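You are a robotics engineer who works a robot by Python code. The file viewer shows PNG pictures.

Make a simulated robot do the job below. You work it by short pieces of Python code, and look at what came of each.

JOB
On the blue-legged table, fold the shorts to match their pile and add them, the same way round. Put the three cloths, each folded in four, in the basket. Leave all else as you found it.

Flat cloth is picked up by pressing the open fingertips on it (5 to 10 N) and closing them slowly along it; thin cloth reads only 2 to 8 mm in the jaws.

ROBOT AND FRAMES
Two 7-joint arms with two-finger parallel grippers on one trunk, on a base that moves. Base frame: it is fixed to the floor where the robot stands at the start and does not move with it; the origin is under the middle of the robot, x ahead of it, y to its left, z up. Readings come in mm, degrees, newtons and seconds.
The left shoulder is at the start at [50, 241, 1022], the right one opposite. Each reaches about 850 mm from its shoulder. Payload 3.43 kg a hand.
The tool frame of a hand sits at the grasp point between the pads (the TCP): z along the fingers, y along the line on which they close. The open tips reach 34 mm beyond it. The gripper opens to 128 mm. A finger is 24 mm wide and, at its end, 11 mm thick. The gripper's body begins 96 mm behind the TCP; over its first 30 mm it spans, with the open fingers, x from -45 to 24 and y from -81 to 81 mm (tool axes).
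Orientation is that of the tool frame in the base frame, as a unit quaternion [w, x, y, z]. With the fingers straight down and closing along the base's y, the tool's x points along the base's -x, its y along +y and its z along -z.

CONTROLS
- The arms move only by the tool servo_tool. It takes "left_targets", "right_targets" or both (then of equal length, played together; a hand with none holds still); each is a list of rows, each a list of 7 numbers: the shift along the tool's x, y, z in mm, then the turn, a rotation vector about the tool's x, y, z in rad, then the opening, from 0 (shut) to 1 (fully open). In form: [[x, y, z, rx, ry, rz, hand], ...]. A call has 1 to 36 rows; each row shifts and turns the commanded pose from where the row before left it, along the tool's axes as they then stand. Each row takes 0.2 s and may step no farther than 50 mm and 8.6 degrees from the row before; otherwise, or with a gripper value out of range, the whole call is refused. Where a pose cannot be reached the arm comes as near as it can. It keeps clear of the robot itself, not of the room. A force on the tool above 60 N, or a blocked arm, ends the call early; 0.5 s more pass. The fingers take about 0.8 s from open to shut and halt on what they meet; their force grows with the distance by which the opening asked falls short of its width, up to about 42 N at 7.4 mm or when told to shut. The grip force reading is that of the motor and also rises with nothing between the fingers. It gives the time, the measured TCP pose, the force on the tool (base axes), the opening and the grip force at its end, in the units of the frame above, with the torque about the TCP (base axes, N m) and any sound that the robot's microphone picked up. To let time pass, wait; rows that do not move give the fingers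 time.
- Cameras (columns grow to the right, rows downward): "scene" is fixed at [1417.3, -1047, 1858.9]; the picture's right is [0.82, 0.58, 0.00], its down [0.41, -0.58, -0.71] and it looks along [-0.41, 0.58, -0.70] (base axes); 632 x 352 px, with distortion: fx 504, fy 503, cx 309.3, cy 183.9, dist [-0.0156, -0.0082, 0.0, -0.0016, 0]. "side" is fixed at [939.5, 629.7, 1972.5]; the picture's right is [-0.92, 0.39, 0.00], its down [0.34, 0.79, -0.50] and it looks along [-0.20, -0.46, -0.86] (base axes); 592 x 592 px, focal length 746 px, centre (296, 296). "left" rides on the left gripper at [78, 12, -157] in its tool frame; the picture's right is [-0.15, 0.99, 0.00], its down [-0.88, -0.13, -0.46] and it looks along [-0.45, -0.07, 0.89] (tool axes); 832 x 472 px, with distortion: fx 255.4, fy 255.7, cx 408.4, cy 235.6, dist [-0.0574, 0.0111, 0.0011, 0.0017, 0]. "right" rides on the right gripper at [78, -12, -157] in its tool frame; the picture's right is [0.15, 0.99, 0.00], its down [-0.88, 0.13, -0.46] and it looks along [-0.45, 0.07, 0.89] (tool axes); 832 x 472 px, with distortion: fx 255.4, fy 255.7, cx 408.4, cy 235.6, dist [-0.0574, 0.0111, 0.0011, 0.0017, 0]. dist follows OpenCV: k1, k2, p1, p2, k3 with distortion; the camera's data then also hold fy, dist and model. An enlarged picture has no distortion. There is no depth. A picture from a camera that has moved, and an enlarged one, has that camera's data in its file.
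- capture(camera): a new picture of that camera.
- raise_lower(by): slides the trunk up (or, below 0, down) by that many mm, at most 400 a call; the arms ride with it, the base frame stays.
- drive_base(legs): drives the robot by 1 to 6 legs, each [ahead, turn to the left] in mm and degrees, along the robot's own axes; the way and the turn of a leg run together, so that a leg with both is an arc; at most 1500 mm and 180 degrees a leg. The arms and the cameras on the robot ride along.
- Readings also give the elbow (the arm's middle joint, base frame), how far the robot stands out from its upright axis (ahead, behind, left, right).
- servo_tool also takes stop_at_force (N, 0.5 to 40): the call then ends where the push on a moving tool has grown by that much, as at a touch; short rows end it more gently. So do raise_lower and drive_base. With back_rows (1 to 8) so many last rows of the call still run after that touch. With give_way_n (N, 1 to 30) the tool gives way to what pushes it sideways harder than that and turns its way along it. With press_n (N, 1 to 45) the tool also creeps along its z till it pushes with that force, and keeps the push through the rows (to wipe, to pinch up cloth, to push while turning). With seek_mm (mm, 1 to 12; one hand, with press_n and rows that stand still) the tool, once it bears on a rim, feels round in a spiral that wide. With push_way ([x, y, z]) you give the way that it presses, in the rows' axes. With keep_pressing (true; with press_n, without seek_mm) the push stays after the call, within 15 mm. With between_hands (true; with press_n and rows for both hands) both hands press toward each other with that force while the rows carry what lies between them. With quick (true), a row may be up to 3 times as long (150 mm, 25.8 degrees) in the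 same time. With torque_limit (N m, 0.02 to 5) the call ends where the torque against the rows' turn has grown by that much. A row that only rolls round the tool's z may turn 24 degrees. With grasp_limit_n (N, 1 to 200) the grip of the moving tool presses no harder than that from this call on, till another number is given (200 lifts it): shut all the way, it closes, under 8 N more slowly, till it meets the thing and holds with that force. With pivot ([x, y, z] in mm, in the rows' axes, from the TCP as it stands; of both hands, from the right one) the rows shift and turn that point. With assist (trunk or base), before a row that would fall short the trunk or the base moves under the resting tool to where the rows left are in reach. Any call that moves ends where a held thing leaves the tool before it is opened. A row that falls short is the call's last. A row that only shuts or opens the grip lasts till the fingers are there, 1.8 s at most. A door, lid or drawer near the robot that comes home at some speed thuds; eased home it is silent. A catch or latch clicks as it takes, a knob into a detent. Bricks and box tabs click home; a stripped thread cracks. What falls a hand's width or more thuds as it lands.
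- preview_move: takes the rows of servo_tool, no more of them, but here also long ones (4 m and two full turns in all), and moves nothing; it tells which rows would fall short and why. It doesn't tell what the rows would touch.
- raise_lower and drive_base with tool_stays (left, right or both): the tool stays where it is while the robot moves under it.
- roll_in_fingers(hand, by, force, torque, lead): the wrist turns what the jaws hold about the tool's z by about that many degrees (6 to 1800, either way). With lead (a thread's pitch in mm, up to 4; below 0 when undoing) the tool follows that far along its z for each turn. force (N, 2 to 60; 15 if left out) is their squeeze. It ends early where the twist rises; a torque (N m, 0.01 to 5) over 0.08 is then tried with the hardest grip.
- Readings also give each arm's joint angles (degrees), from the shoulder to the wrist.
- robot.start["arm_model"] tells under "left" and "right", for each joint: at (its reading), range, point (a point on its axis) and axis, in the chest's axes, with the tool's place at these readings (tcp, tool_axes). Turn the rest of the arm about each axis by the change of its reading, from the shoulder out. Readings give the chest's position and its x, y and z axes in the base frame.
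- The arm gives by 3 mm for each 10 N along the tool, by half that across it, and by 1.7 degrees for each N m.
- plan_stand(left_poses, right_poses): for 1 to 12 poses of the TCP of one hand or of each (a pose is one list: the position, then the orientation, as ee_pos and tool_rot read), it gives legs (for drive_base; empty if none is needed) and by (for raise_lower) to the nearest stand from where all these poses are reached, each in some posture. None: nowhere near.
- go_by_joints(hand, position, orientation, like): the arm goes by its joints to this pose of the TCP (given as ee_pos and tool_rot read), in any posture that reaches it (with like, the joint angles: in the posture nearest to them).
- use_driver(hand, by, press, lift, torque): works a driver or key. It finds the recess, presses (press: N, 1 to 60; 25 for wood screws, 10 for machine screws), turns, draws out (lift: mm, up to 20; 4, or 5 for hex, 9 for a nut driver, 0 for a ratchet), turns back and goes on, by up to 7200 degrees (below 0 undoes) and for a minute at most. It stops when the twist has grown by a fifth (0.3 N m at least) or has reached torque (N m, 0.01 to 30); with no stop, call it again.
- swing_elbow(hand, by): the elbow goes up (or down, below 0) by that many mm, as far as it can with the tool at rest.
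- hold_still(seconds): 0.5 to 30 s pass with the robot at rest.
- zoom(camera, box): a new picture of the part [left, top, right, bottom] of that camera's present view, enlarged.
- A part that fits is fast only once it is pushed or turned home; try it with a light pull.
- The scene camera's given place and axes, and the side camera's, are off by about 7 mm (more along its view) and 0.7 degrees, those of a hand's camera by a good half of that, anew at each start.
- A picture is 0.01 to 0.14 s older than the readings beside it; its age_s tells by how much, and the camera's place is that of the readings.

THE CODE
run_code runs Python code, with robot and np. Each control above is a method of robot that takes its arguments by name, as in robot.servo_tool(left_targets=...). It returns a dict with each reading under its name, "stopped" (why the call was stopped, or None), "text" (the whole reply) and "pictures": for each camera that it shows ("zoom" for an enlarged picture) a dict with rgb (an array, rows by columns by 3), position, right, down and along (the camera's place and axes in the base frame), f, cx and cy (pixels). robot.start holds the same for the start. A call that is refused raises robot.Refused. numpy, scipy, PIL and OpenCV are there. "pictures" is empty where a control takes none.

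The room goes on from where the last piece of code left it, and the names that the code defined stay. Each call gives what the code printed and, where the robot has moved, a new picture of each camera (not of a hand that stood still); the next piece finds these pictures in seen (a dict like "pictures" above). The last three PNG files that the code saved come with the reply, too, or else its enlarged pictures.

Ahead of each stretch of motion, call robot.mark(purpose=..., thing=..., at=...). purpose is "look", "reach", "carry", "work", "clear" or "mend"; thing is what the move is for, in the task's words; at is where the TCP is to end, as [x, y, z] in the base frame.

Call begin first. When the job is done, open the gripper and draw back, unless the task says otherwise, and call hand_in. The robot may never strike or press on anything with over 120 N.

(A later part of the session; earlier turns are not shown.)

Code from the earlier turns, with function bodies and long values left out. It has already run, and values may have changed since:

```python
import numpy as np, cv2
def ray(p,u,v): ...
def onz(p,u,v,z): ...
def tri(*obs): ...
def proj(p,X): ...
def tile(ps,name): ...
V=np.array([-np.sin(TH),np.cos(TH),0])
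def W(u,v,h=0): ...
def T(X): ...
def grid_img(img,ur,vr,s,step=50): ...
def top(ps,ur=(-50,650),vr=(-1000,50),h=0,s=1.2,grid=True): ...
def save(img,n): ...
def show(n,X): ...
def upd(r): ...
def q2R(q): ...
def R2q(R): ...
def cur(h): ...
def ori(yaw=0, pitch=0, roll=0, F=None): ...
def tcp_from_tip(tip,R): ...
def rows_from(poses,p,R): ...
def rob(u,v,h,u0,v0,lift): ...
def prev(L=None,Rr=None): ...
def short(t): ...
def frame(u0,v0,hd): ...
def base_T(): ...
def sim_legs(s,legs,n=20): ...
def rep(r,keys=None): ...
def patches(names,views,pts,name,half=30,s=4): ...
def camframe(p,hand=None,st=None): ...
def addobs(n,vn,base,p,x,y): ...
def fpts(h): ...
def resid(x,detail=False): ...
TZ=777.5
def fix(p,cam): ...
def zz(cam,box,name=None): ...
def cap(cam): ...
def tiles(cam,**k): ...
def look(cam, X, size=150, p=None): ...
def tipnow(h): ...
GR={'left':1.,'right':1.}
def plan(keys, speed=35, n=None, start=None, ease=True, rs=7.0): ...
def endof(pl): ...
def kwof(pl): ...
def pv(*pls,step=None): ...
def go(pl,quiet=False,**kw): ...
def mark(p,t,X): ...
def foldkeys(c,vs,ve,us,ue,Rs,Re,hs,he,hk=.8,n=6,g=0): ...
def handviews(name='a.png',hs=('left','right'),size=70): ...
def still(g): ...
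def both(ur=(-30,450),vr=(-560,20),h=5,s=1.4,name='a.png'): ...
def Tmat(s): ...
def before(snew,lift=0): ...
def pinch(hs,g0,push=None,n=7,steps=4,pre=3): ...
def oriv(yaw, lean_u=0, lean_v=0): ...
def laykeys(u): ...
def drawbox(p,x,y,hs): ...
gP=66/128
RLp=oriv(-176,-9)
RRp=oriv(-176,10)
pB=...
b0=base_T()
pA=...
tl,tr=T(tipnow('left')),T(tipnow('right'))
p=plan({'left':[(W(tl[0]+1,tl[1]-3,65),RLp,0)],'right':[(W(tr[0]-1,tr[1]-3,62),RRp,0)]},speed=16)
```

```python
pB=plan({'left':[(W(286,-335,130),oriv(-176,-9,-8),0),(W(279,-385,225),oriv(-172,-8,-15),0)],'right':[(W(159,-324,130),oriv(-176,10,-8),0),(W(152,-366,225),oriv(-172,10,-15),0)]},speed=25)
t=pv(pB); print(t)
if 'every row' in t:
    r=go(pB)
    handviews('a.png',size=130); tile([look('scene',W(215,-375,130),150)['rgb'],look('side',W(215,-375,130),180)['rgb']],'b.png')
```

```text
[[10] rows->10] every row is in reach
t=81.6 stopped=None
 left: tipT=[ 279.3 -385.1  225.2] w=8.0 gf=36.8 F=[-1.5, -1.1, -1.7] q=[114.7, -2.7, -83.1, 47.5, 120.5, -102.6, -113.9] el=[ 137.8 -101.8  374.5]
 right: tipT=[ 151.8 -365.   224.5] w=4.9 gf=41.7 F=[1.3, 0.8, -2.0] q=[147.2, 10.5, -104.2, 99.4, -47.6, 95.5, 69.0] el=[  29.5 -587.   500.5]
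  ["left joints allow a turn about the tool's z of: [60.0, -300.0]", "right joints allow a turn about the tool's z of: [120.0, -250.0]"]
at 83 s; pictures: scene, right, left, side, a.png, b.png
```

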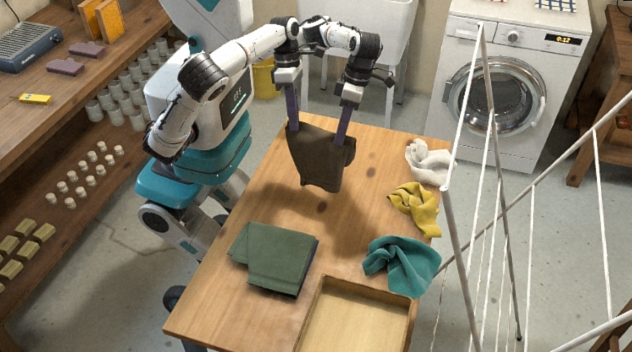

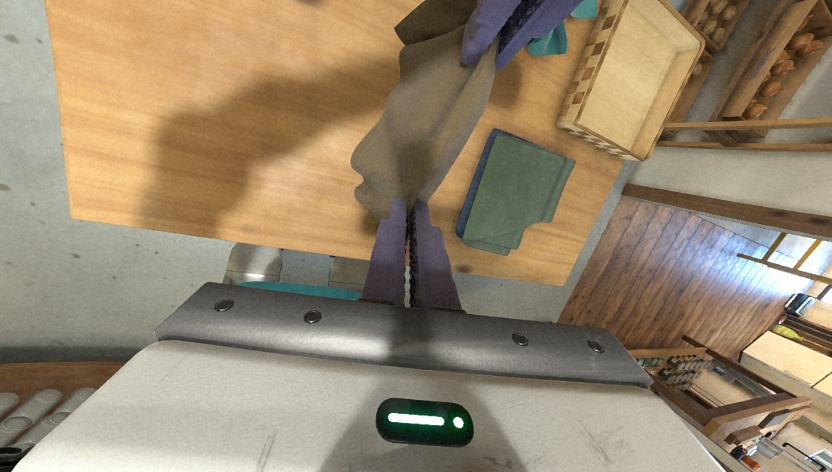

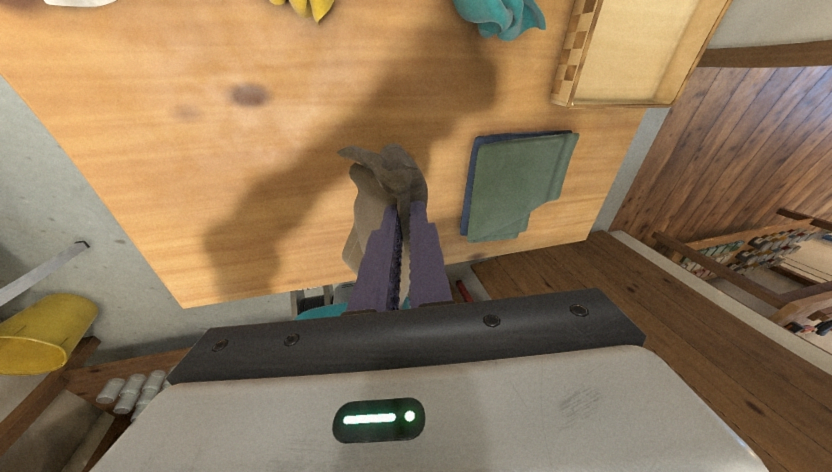

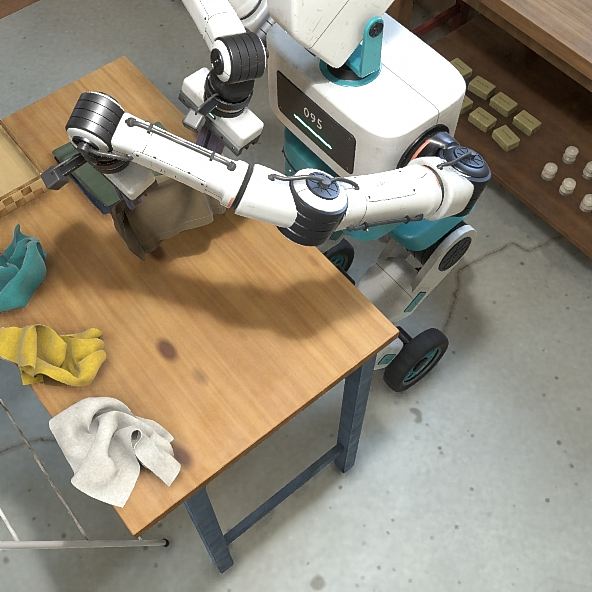

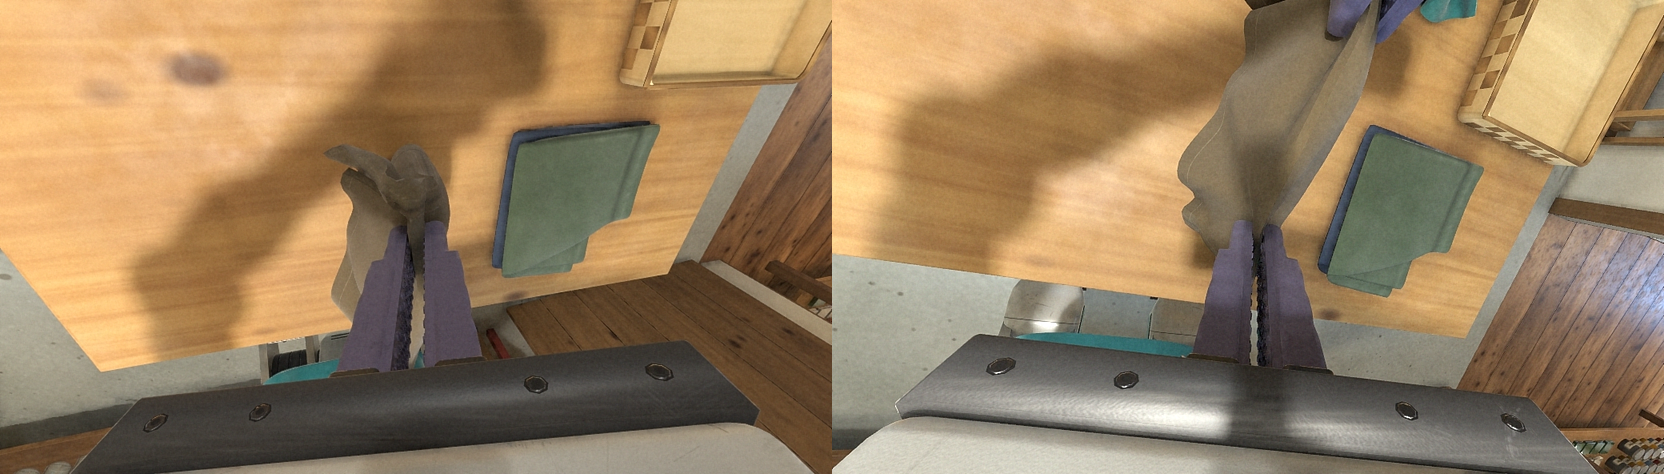

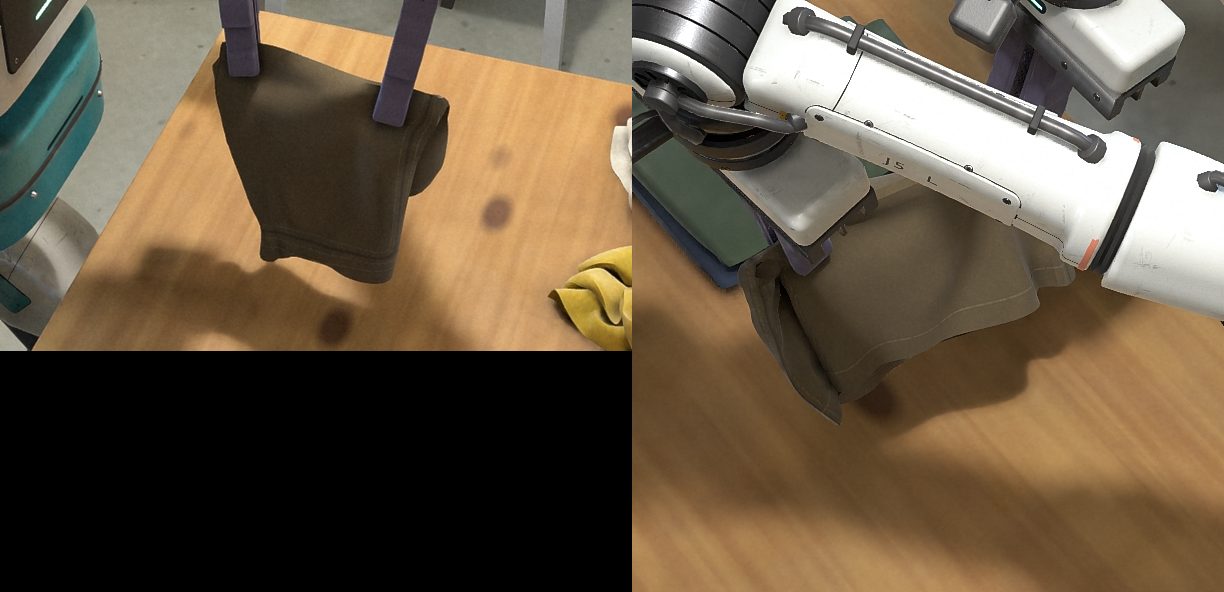

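```python
r=rep(robot.drive_base(legs=[[0,-22]])); print(base_T())
def pair(v,h,lean,yaw=-184,uc=172.5,d=128.,lu=-5,nu=11):
    a=np.radians(yaw+180)
    return {'left':(W(uc+d/2*np.cos(a),v+d/2*np.sin(a),h),oriv(yaw,lu,lean),0),'right':(W(uc-d/2*np.cos(a),v-d/2*np.sin(a),h),oriv(yaw,nu,lean),0)}
def pairs(L): return {h:[x[h] for x in L] for h in('left','right')}
pC=plan(pairs([pair(-620,232,-32,yaw=-187),pair(-700,222,-48)]),speed=25,rs=5)
pD=plan(pairs([pair(-700,190,-48),pair(-690,140,-50),pair(-630,115,-50),pair(-575,45,-50)]),start=endof(pC))
t=pv(pC,pD); print(t)
if 'every row' in t:
    r=go(pC)
    X=W(172,-700,120); zs=look('side',X,170); zc=look('scene',X,170); zl=look('left',X,170); zr=look('right',X,170)
    tile([zs['rgb'],zc['rgb']],'a.png'); tile([zl['rgb'],zr['rgb']],'b.png')
```

```text
t=86.3 stopped=None
 left: tipT=[ 216.9 -555.7  224.1] w=8.0 gf=36.2 F=[-3.8, -0.2, -0.5] q=[114.4, -3.0, -83.1, 46.8, 120.4, -102.8, -114.5] el=[ 191.2 -241.8  373.5]
 right: tipT=[ 105.6 -489.3  223.8] w=4.5 gf=42.1 F=[2.2, 0.6, -2.2] q=[147.2, 10.6, -104.2, 99.6, -47.8, 95.4, 68.9] el=[ -91.2 -649.3  500.5]
[-192.  -308.4  -21.8]
[[11, 9] rows->20] every row is in reach
t=89.1 stopped=None
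 left: tipT=[ 235.9 -704.3  221.3] w=8.0 gf=35.2 F=[-1.4, 0.3, -2.9] q=[103.6, 3.4, -80.1, 65.9, 107.1, -57.7, -100.9] el=[ 223.6 -216.9  320.5]
 right: tipT=[ 109.4 -695.8  222.2] w=4.5 gf=42.2 F=[-1.0, 2.8, -1.1] q=[149.6, 24.1, -119.1, 120.7, -79.2, 101.0, 53.1] el=[-132.4 -711.2  489.5]
  ["left joints allow a turn about the tool's z of: [70.0, -290.0]", "right joints allow a turn about the tool's z of: [120.0, -220.0]"]
at 90 s; pictures: scene, right, left, side, a.png, b.png
```

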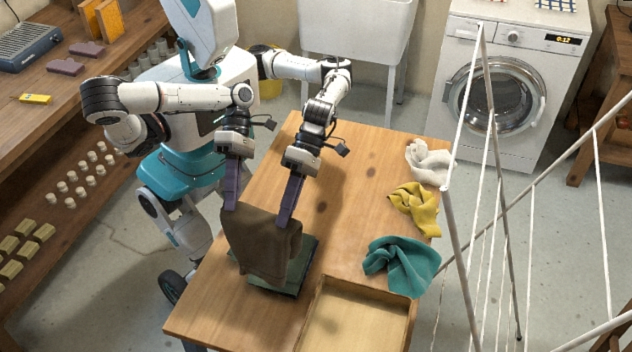

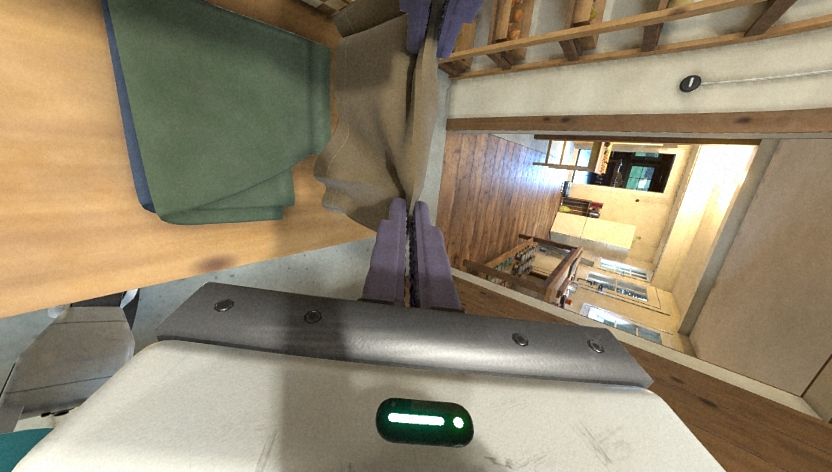

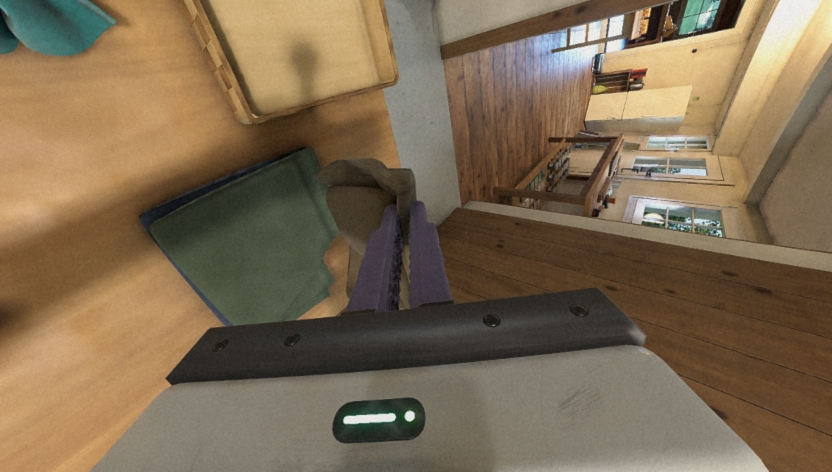

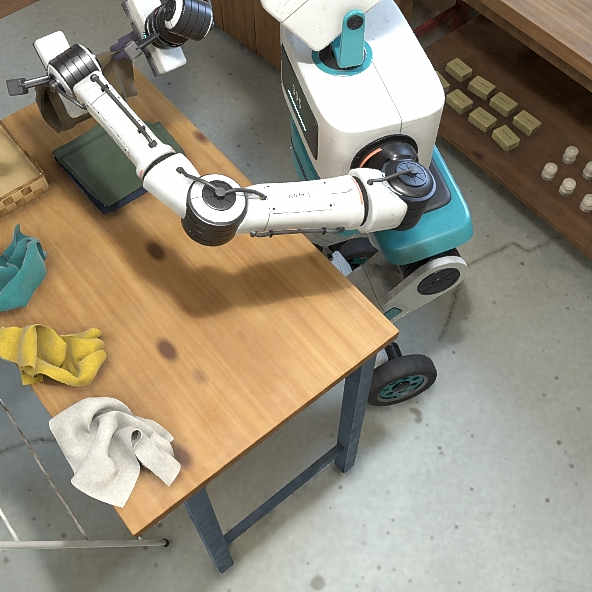

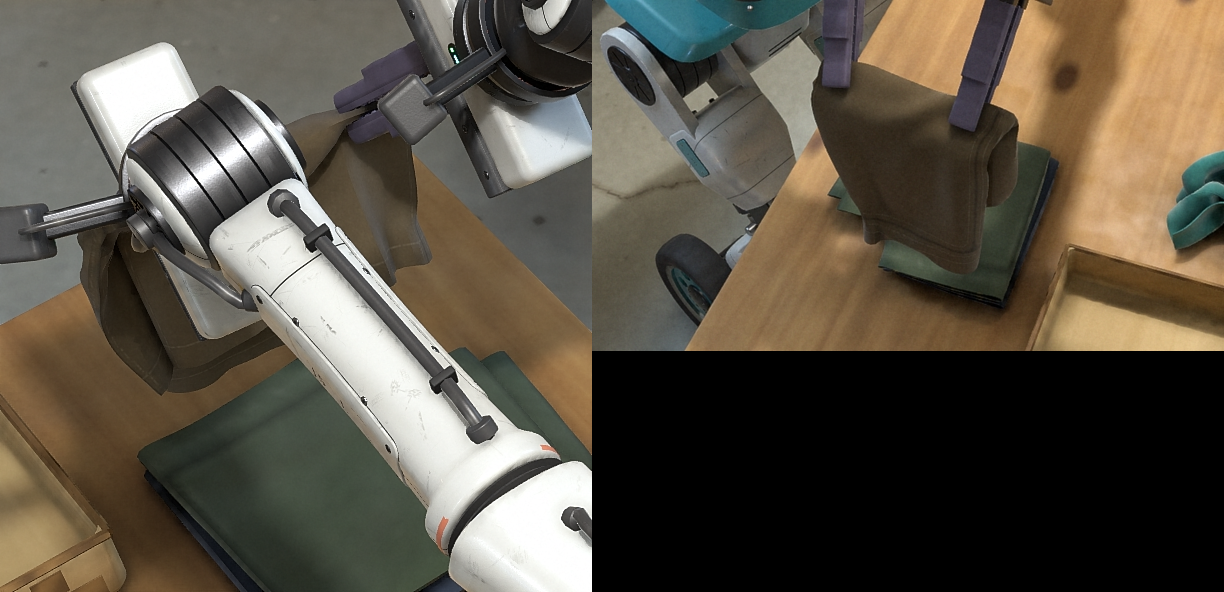

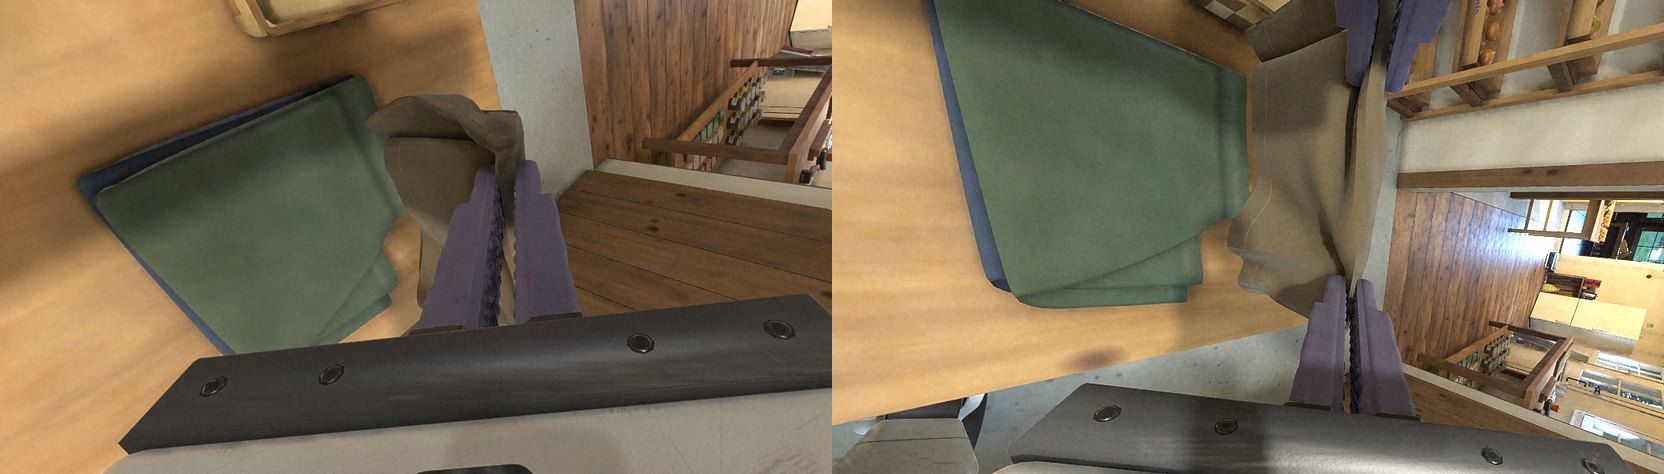

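```python
for n,obs in {'inner leg far corner':[(zs,163,393),(zl,366,123),(zr,1246-832,33)],'outer leg near corner':[(zs,430,262),(zr,1240-832,290)],'outer leg far':[(zl,385,138),(zr,1258-832,62)]}.items():
    X,e=tri(*obs); print(n,T(X),e)
for px in[(977-592,268),(866-592,243)]:
    for h in(35,50,65): print(px,h,T(onz(zc,*px,TZ+h)))
```

```text
inner leg far corner [ 269.  -689.7  118. ] [1.8, 0.7, 1.4]
outer leg near corner [  89.7 -696.6   97.6] [0.2, 0.2]
outer leg far [ 255.6 -697.6  121.4] [0.6, 0.6]
(385, 268) 35 [ 249.2 -725.4   35. ]
(385, 268) 50 [ 253.1 -734.8   50. ]
(385, 268) 65 [ 256.9 -744.2   65. ]
(274, 243) 35 [ 132.9 -732.4   35. ]
(274, 243) 50 [ 138.4 -741.7   50. ]
(274, 243) 65 [ 143.9 -751.    65. ]
at 90 s; pictures: none, as the robot has not moved
```

```python
pD=plan(pairs([pair(-697,195,-48),pair(-684,145,-50),pair(-668,128,-50),pair(-640,120,-50)]),speed=16)
t=pv(pD); print(t)
if 'every row' in t:
    r=go(pD)
    X=W(172,-680,70); zs=look('side',X,150); zc=look('scene',X,130); zl=look('left',X,130); zr=look('right',X,130)
    tile([zs['rgb'],zc['rgb']],'a.png'); tile([zl['rgb'],zr['rgb']],'b.png')
```

```text
[[11] rows->11] every row is in reach
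t=92.9 stopped=None
 left: tipT=[ 235.5 -644.9  120.6] w=8.0 gf=35.3 F=[-0.5, 0.3, -1.8] q=[94.1, 18.9, -86.5, 89.1, 98.5, -44.9, -95.8] el=[ 252.9 -139.1  266.5]
 right: tipT=[ 108.  -635.8  119.7] w=4.5 gf=41.8 F=[0.3, 1.2, -1.4] q=[138.1, 7.7, -119.7, 124.8, -80.3, 95.8, 76.2] el=[ -46.4 -653.2  467.5]
  ["left joints allow a turn about the tool's z of: [70.0, -300.0]", "right joints allow a turn about the tool's z of: [100.0, -250.0]"]
at 94 s; pictures: scene, right, left, side, a.png, b.png
```

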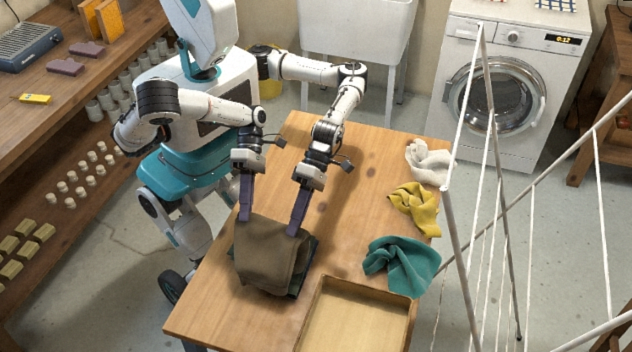

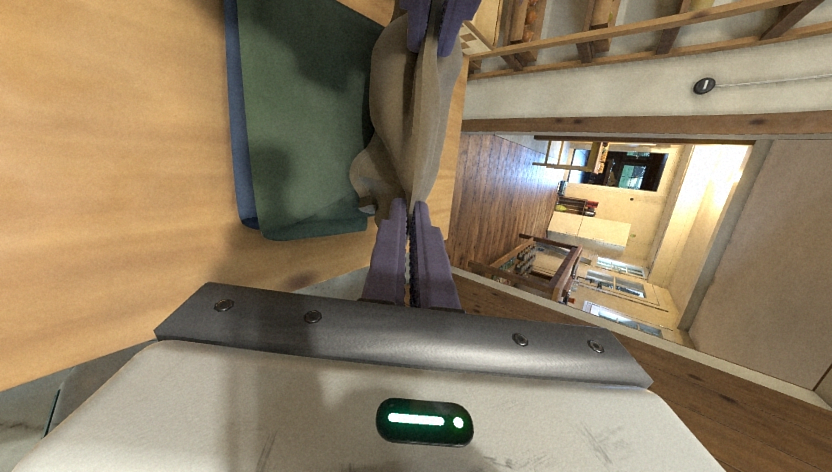

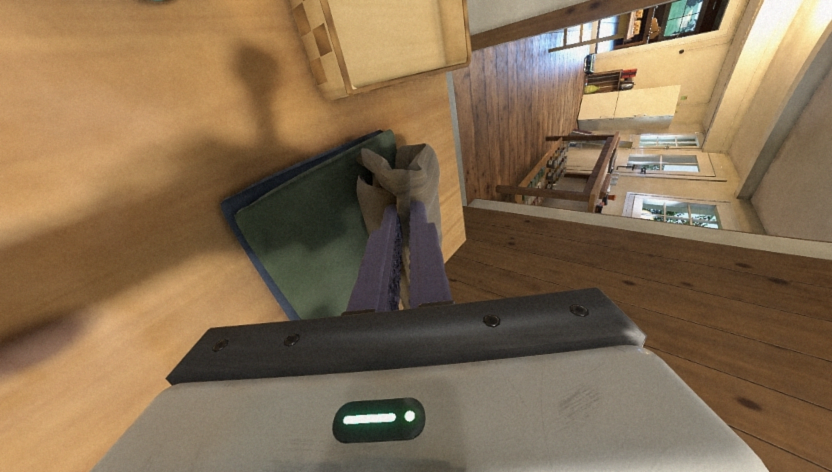

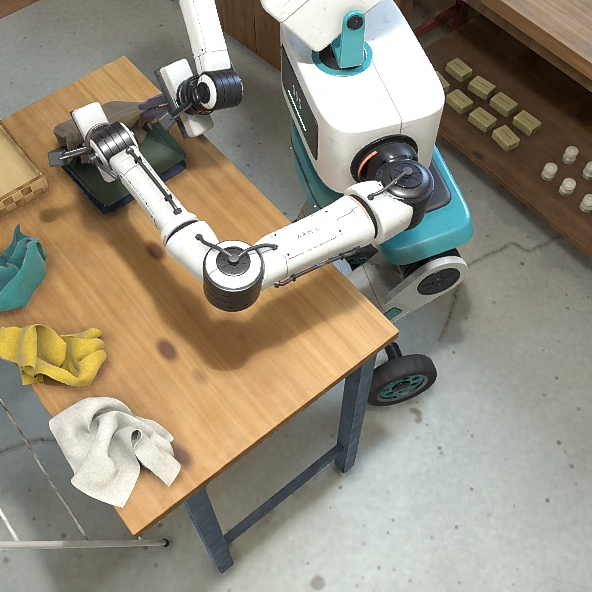

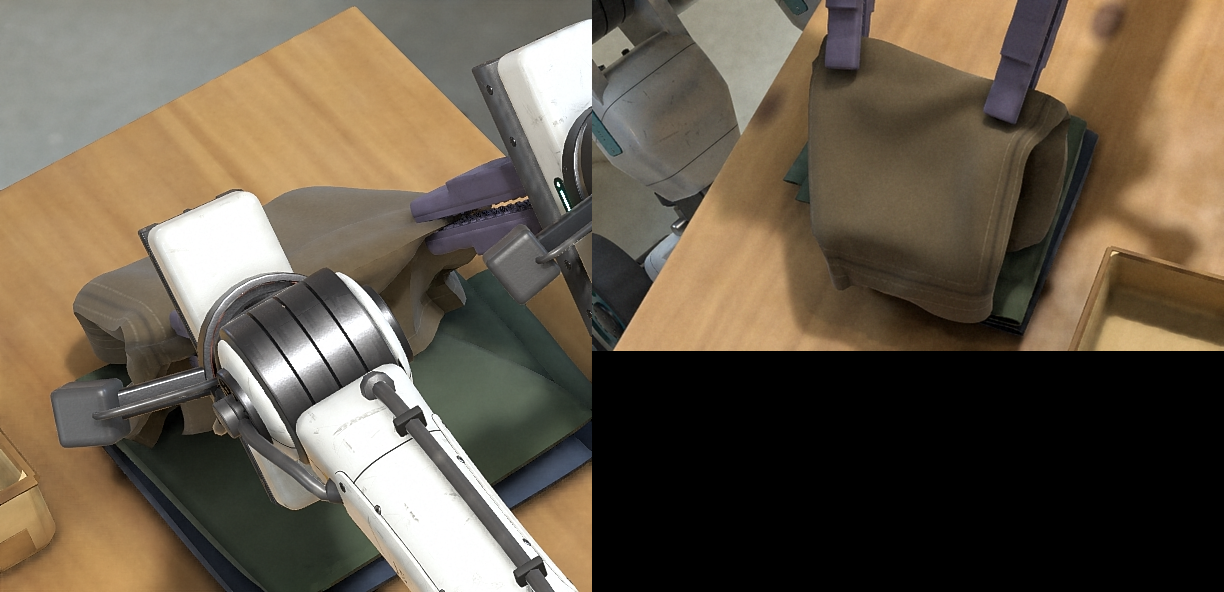

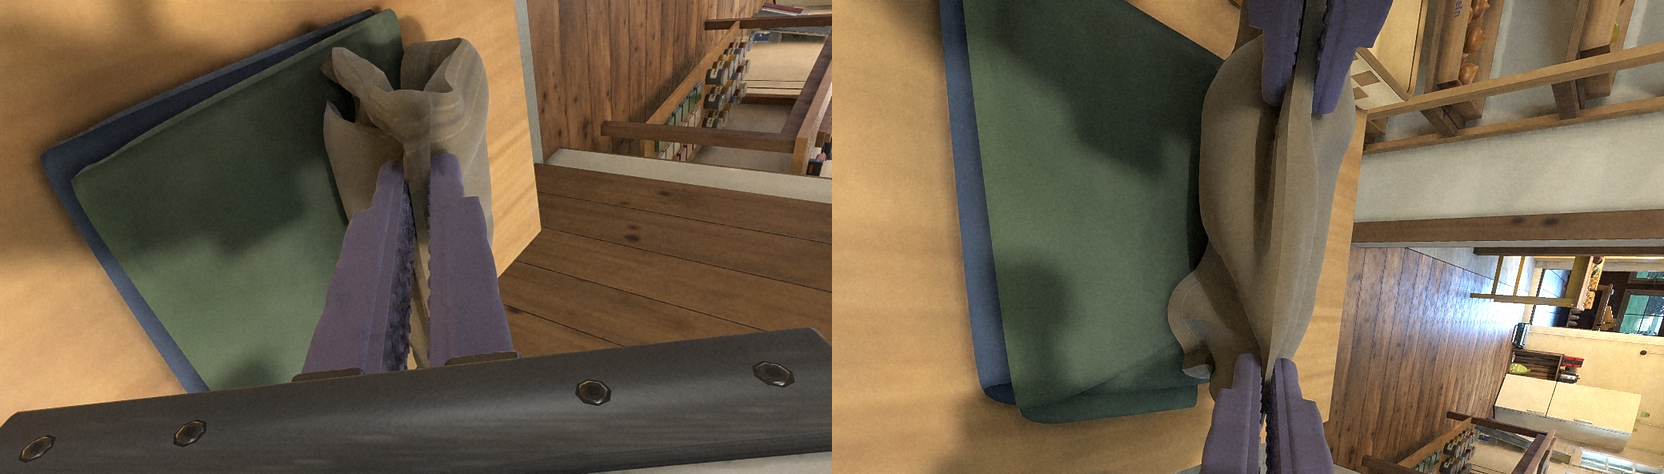

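```python
pD=plan(pairs([pair(-605,106,-50),pair(-582,78,-50),pair(-575,51,-50)]),speed=16)
t=pv(pD); print(t)
if 'every row' in t:
    r=go(pD)
    X=W(172,-640,50); zs=look('side',X,150); zc=look('scene',X,130); zl=look('left',X,130); zr=look('right',X,130)
    tile([zs['rgb'],zc['rgb']],'a.png'); tile([zl['rgb'],zr['rgb']],'b.png'); both(h=42,ur=(20,320),vr=(-820,-500),s=2.2,name='c.png')
```

```text
[[9] rows->9] every row is in reach
t=99.0 stopped=None
 left: tipT=[ 236.  -579.3   52.3] w=8.0 gf=35.8 F=[-1.8, 1.5, 2.4] q=[87.8, 31.4, -91.0, 102.2, 92.0, -38.1, -95.3] el=[253.8 -72.6 234.4]
 right: tipT=[ 109.  -569.8   51.8] w=4.5 gf=42.1 F=[-0.3, 3.5, 0.4] q=[128.9, -8.6, -119.6, 118.6, -79.3, 93.7, 88.2] el=[  13.2 -582.2  428.5]
  ["left joints allow a turn about the tool's z of: [70.0, -310.0]", "right joints allow a turn about the tool's z of: [80.0, -260.0]"]
at 99 s; pictures: scene, right, left, side, a.png, b.png, c.png
```

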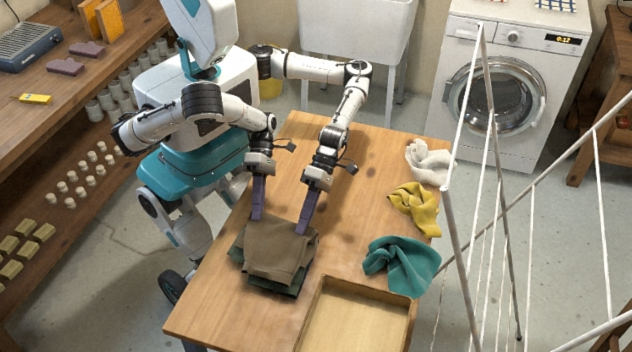

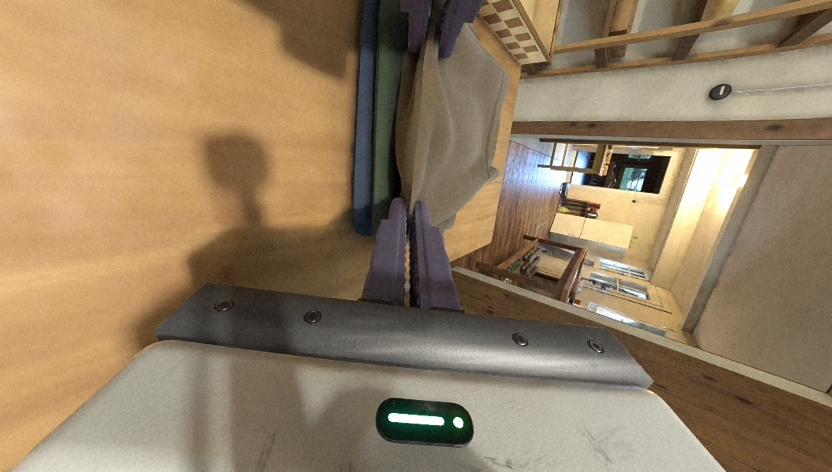

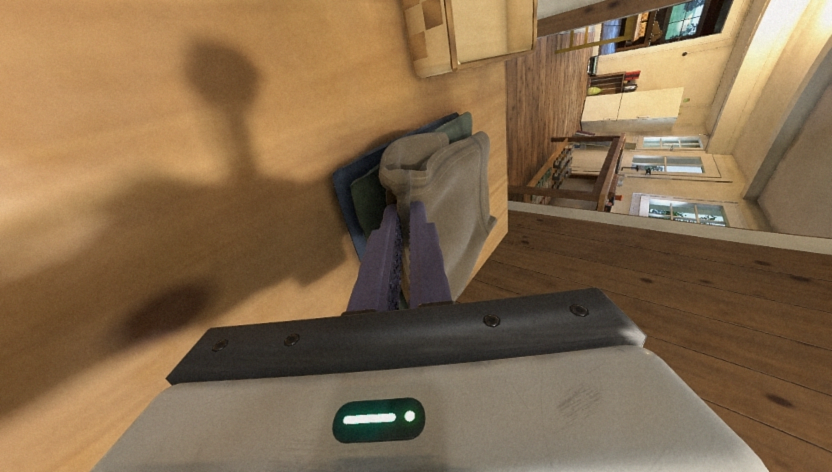

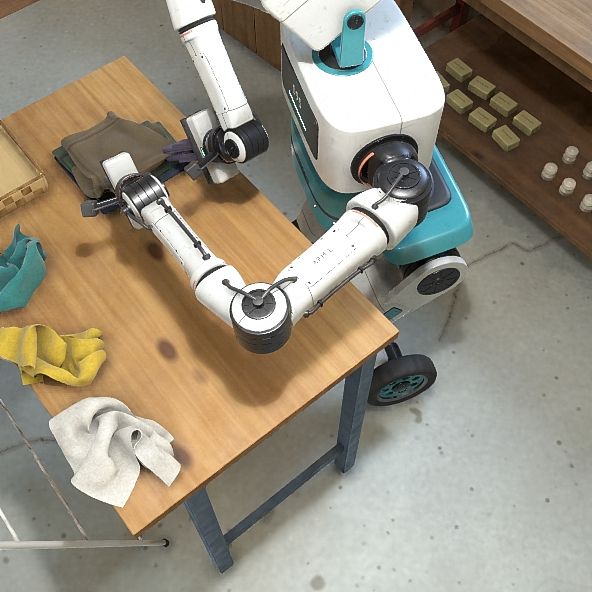

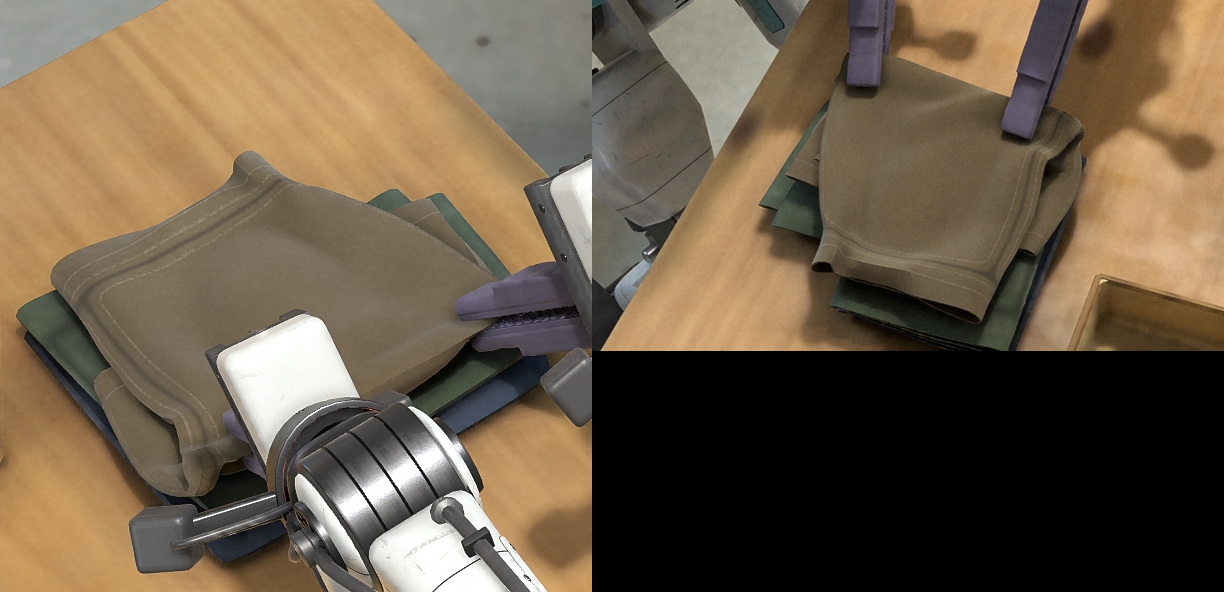

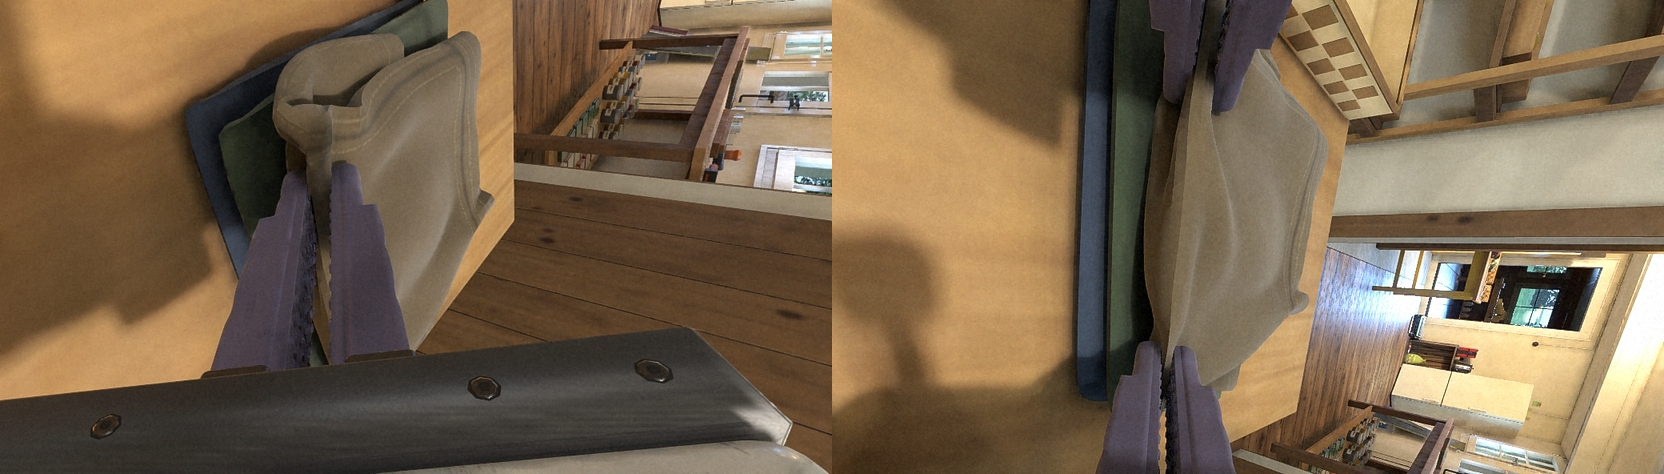

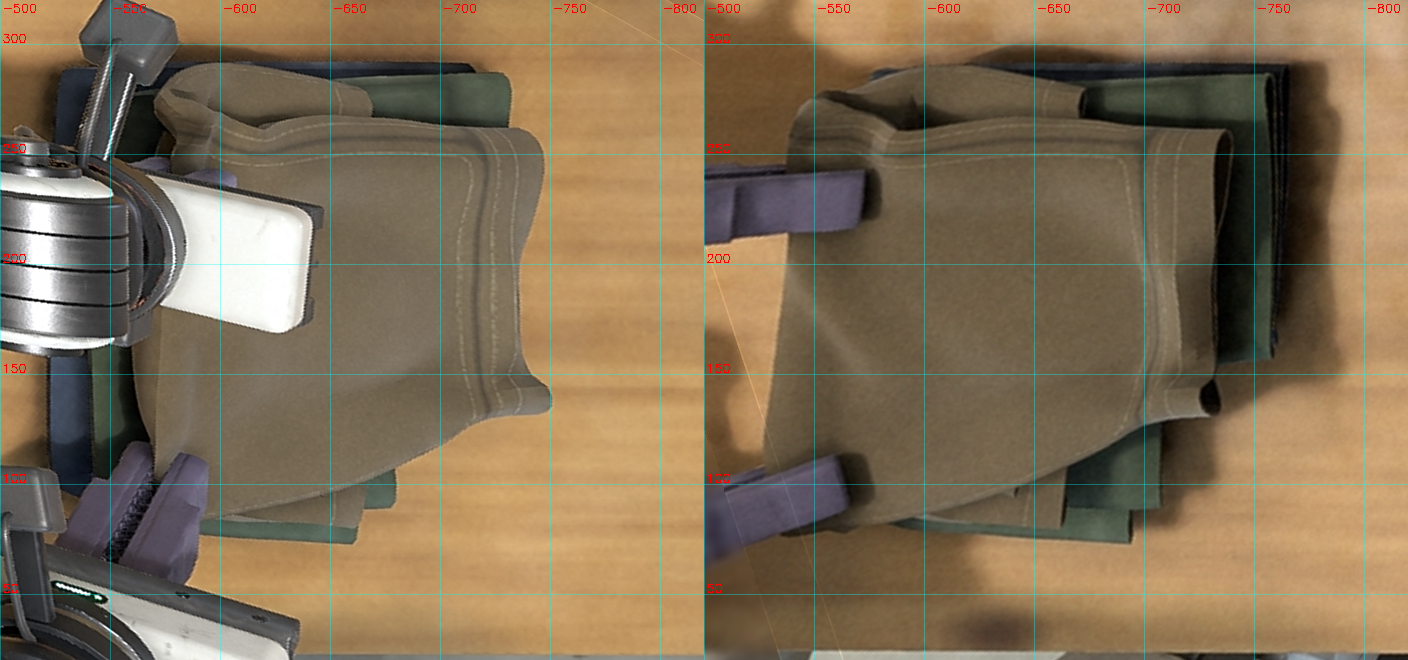

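```python
g=24/128
pl={}
for h in('left','right'):
    p,R,_=cur(h); y,z=R[:,1],R[:,2]
    pl[h]=[(p+3*y,R,g),(p+5*y,R,g),(p+5*y,R,g),(p+5*y,R,g),(p+5*y-5*z+1*V,R,g),(p+4*y-15*z+3*V,R,g),(p+3*y-32*z+6*V,R,g),(p+3*y-55*z+10*V,R,g),(p+3*y-75*z+14*V,R,g)]
t=pv(pl); print(t)
if 'every row' in t:
    mark('clear','shorts',pl['right'][-1][0]); r=go(pl)
    X=W(172,-640,50); zs=look('side',X,150); zc=look('scene',X,130); zl=look('left',X,130); zr=look('right',X,130)
    tile([zs['rgb'],zc['rgb']],'a.png'); tile([zl['rgb'],zr['rgb']],'b.png'); both(h=42,ur=(20,320),vr=(-820,-500),s=2.2,name='c.png')
```

```text
[[9] rows->9] every row is in reach
t=101.8 stopped=None
 left: tipT=[ 242.2 -510.2  101.7] w=23.8 gf=0.1 F=[0.0, 0.0, -2.4] q=[91.6, 44.2, -86.4, 111.1, 100.7, -44.1, -100.2] el=[239.5  -4.7 251.5]
 right: tipT=[  93.4 -501.5  101.3] w=23.4 gf=0.0 F=[-0.7, 0.8, 0.2] q=[128.6, -13.1, -105.0, 111.8, -71.6, 106.5, 88.9] el=[  16.7 -556.2  425.5]
  ["left joints allow a turn about the tool's z of: [70.0, -310.0]", "right joints allow a turn about the tool's z of: [0.0, -260.0]"]
at 102 s; pictures: scene, right, left, side, a.png, b.png, c.png
```

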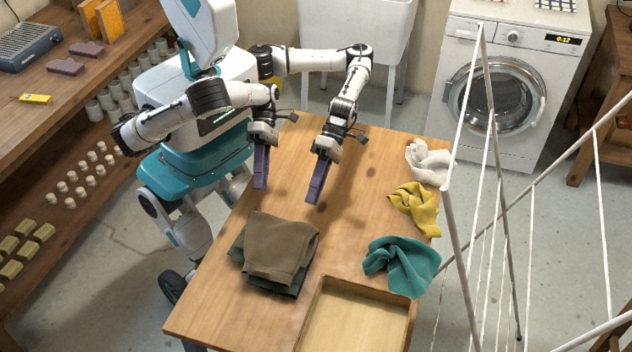

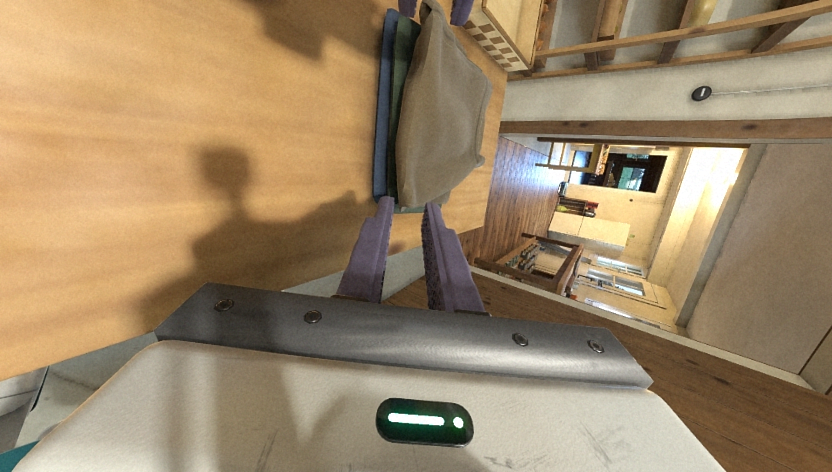

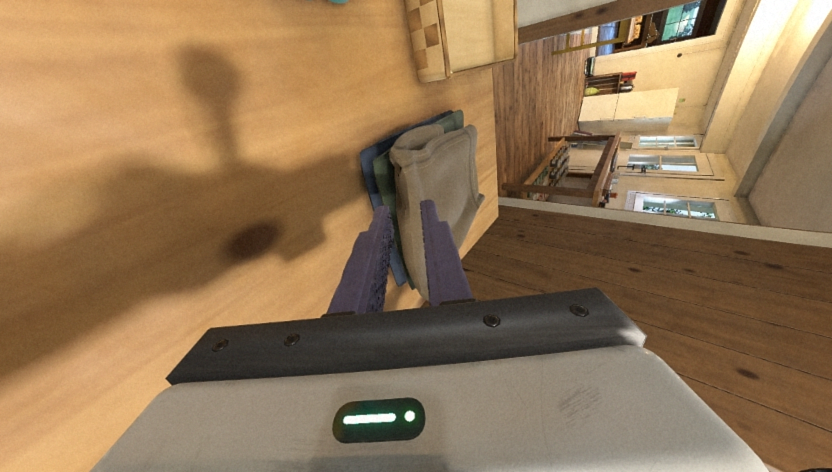

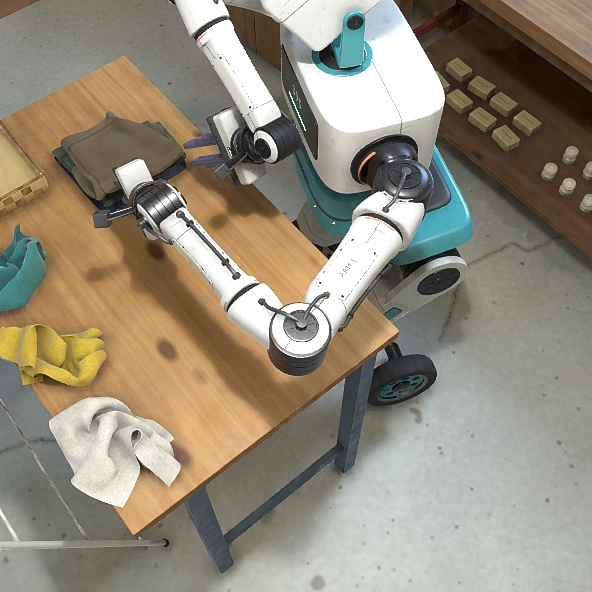

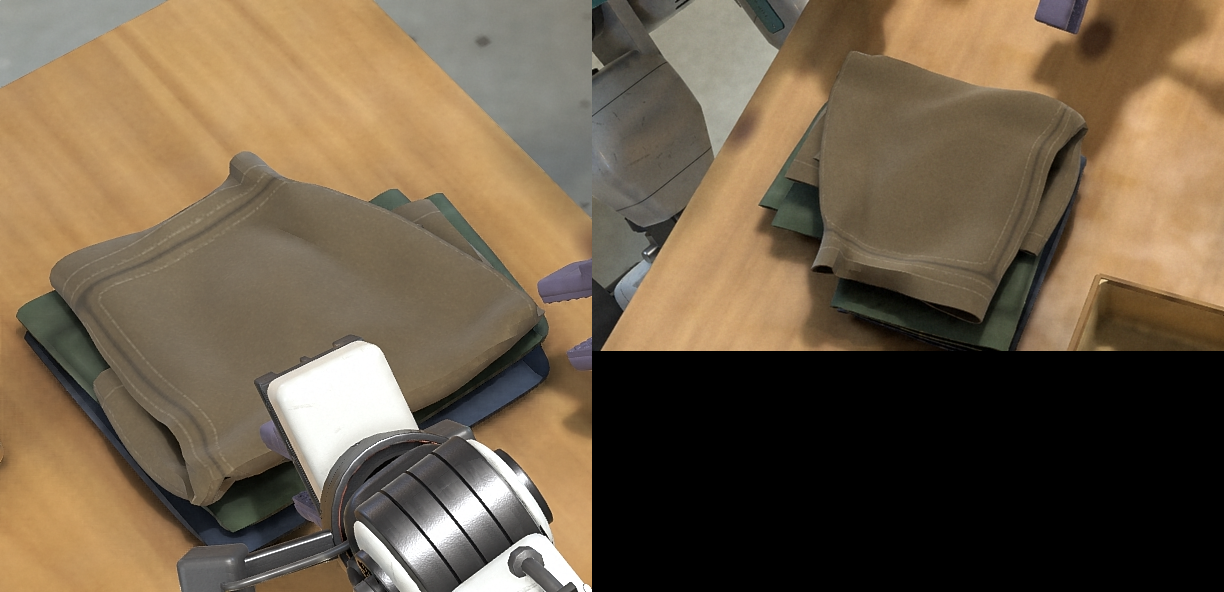

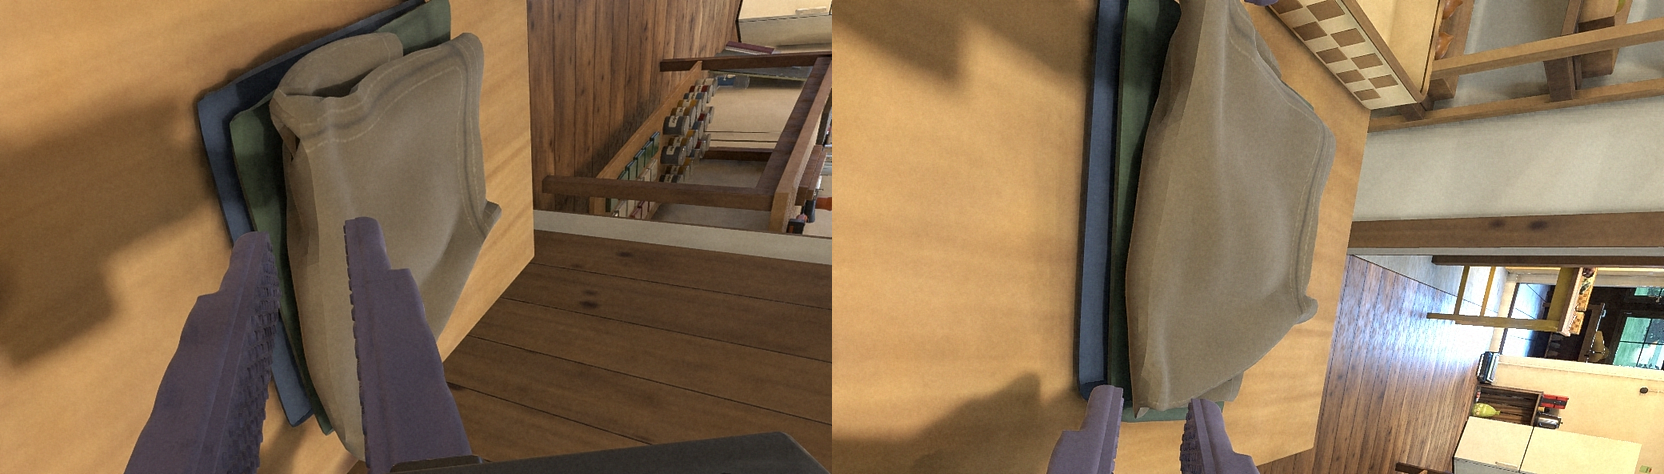

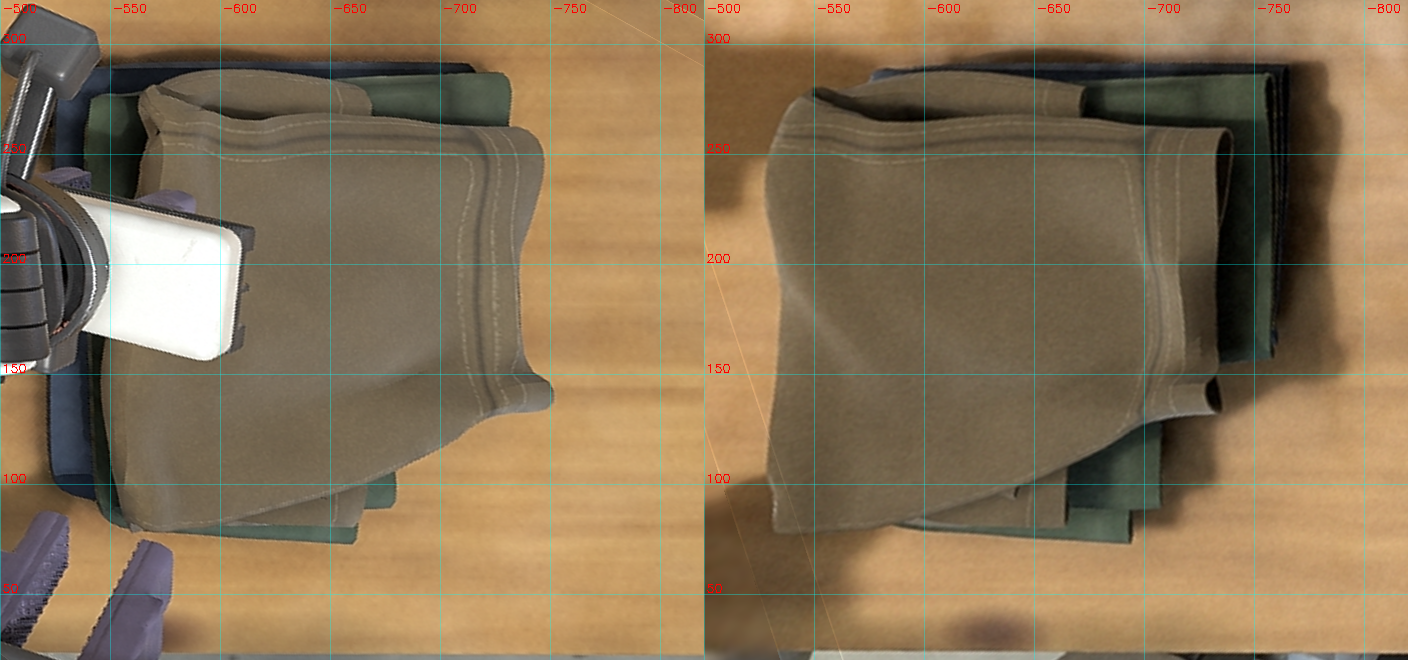

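```python
CL={'white':W(515,-140,20),'yellow':W(505,-345,20),'teal':W(505,-550,20)}
ZC={}
def up(im,f): return cv2.resize(im,None,fx=f,fy=f,interpolation=cv2.INTER_CUBIC)
for (n,X),fn in zip(CL.items(),('a.png','b.png','c.png')):
    ZC[n]=(look('side',X,125),look('scene',X,110))
    tile([up(ZC[n][0]['rgb'],1.2),up(ZC[n][1]['rgb'],2)[:,200:1100]],fn)
```

```text
at 102 s; pictures: a.png, b.png, c.png
```

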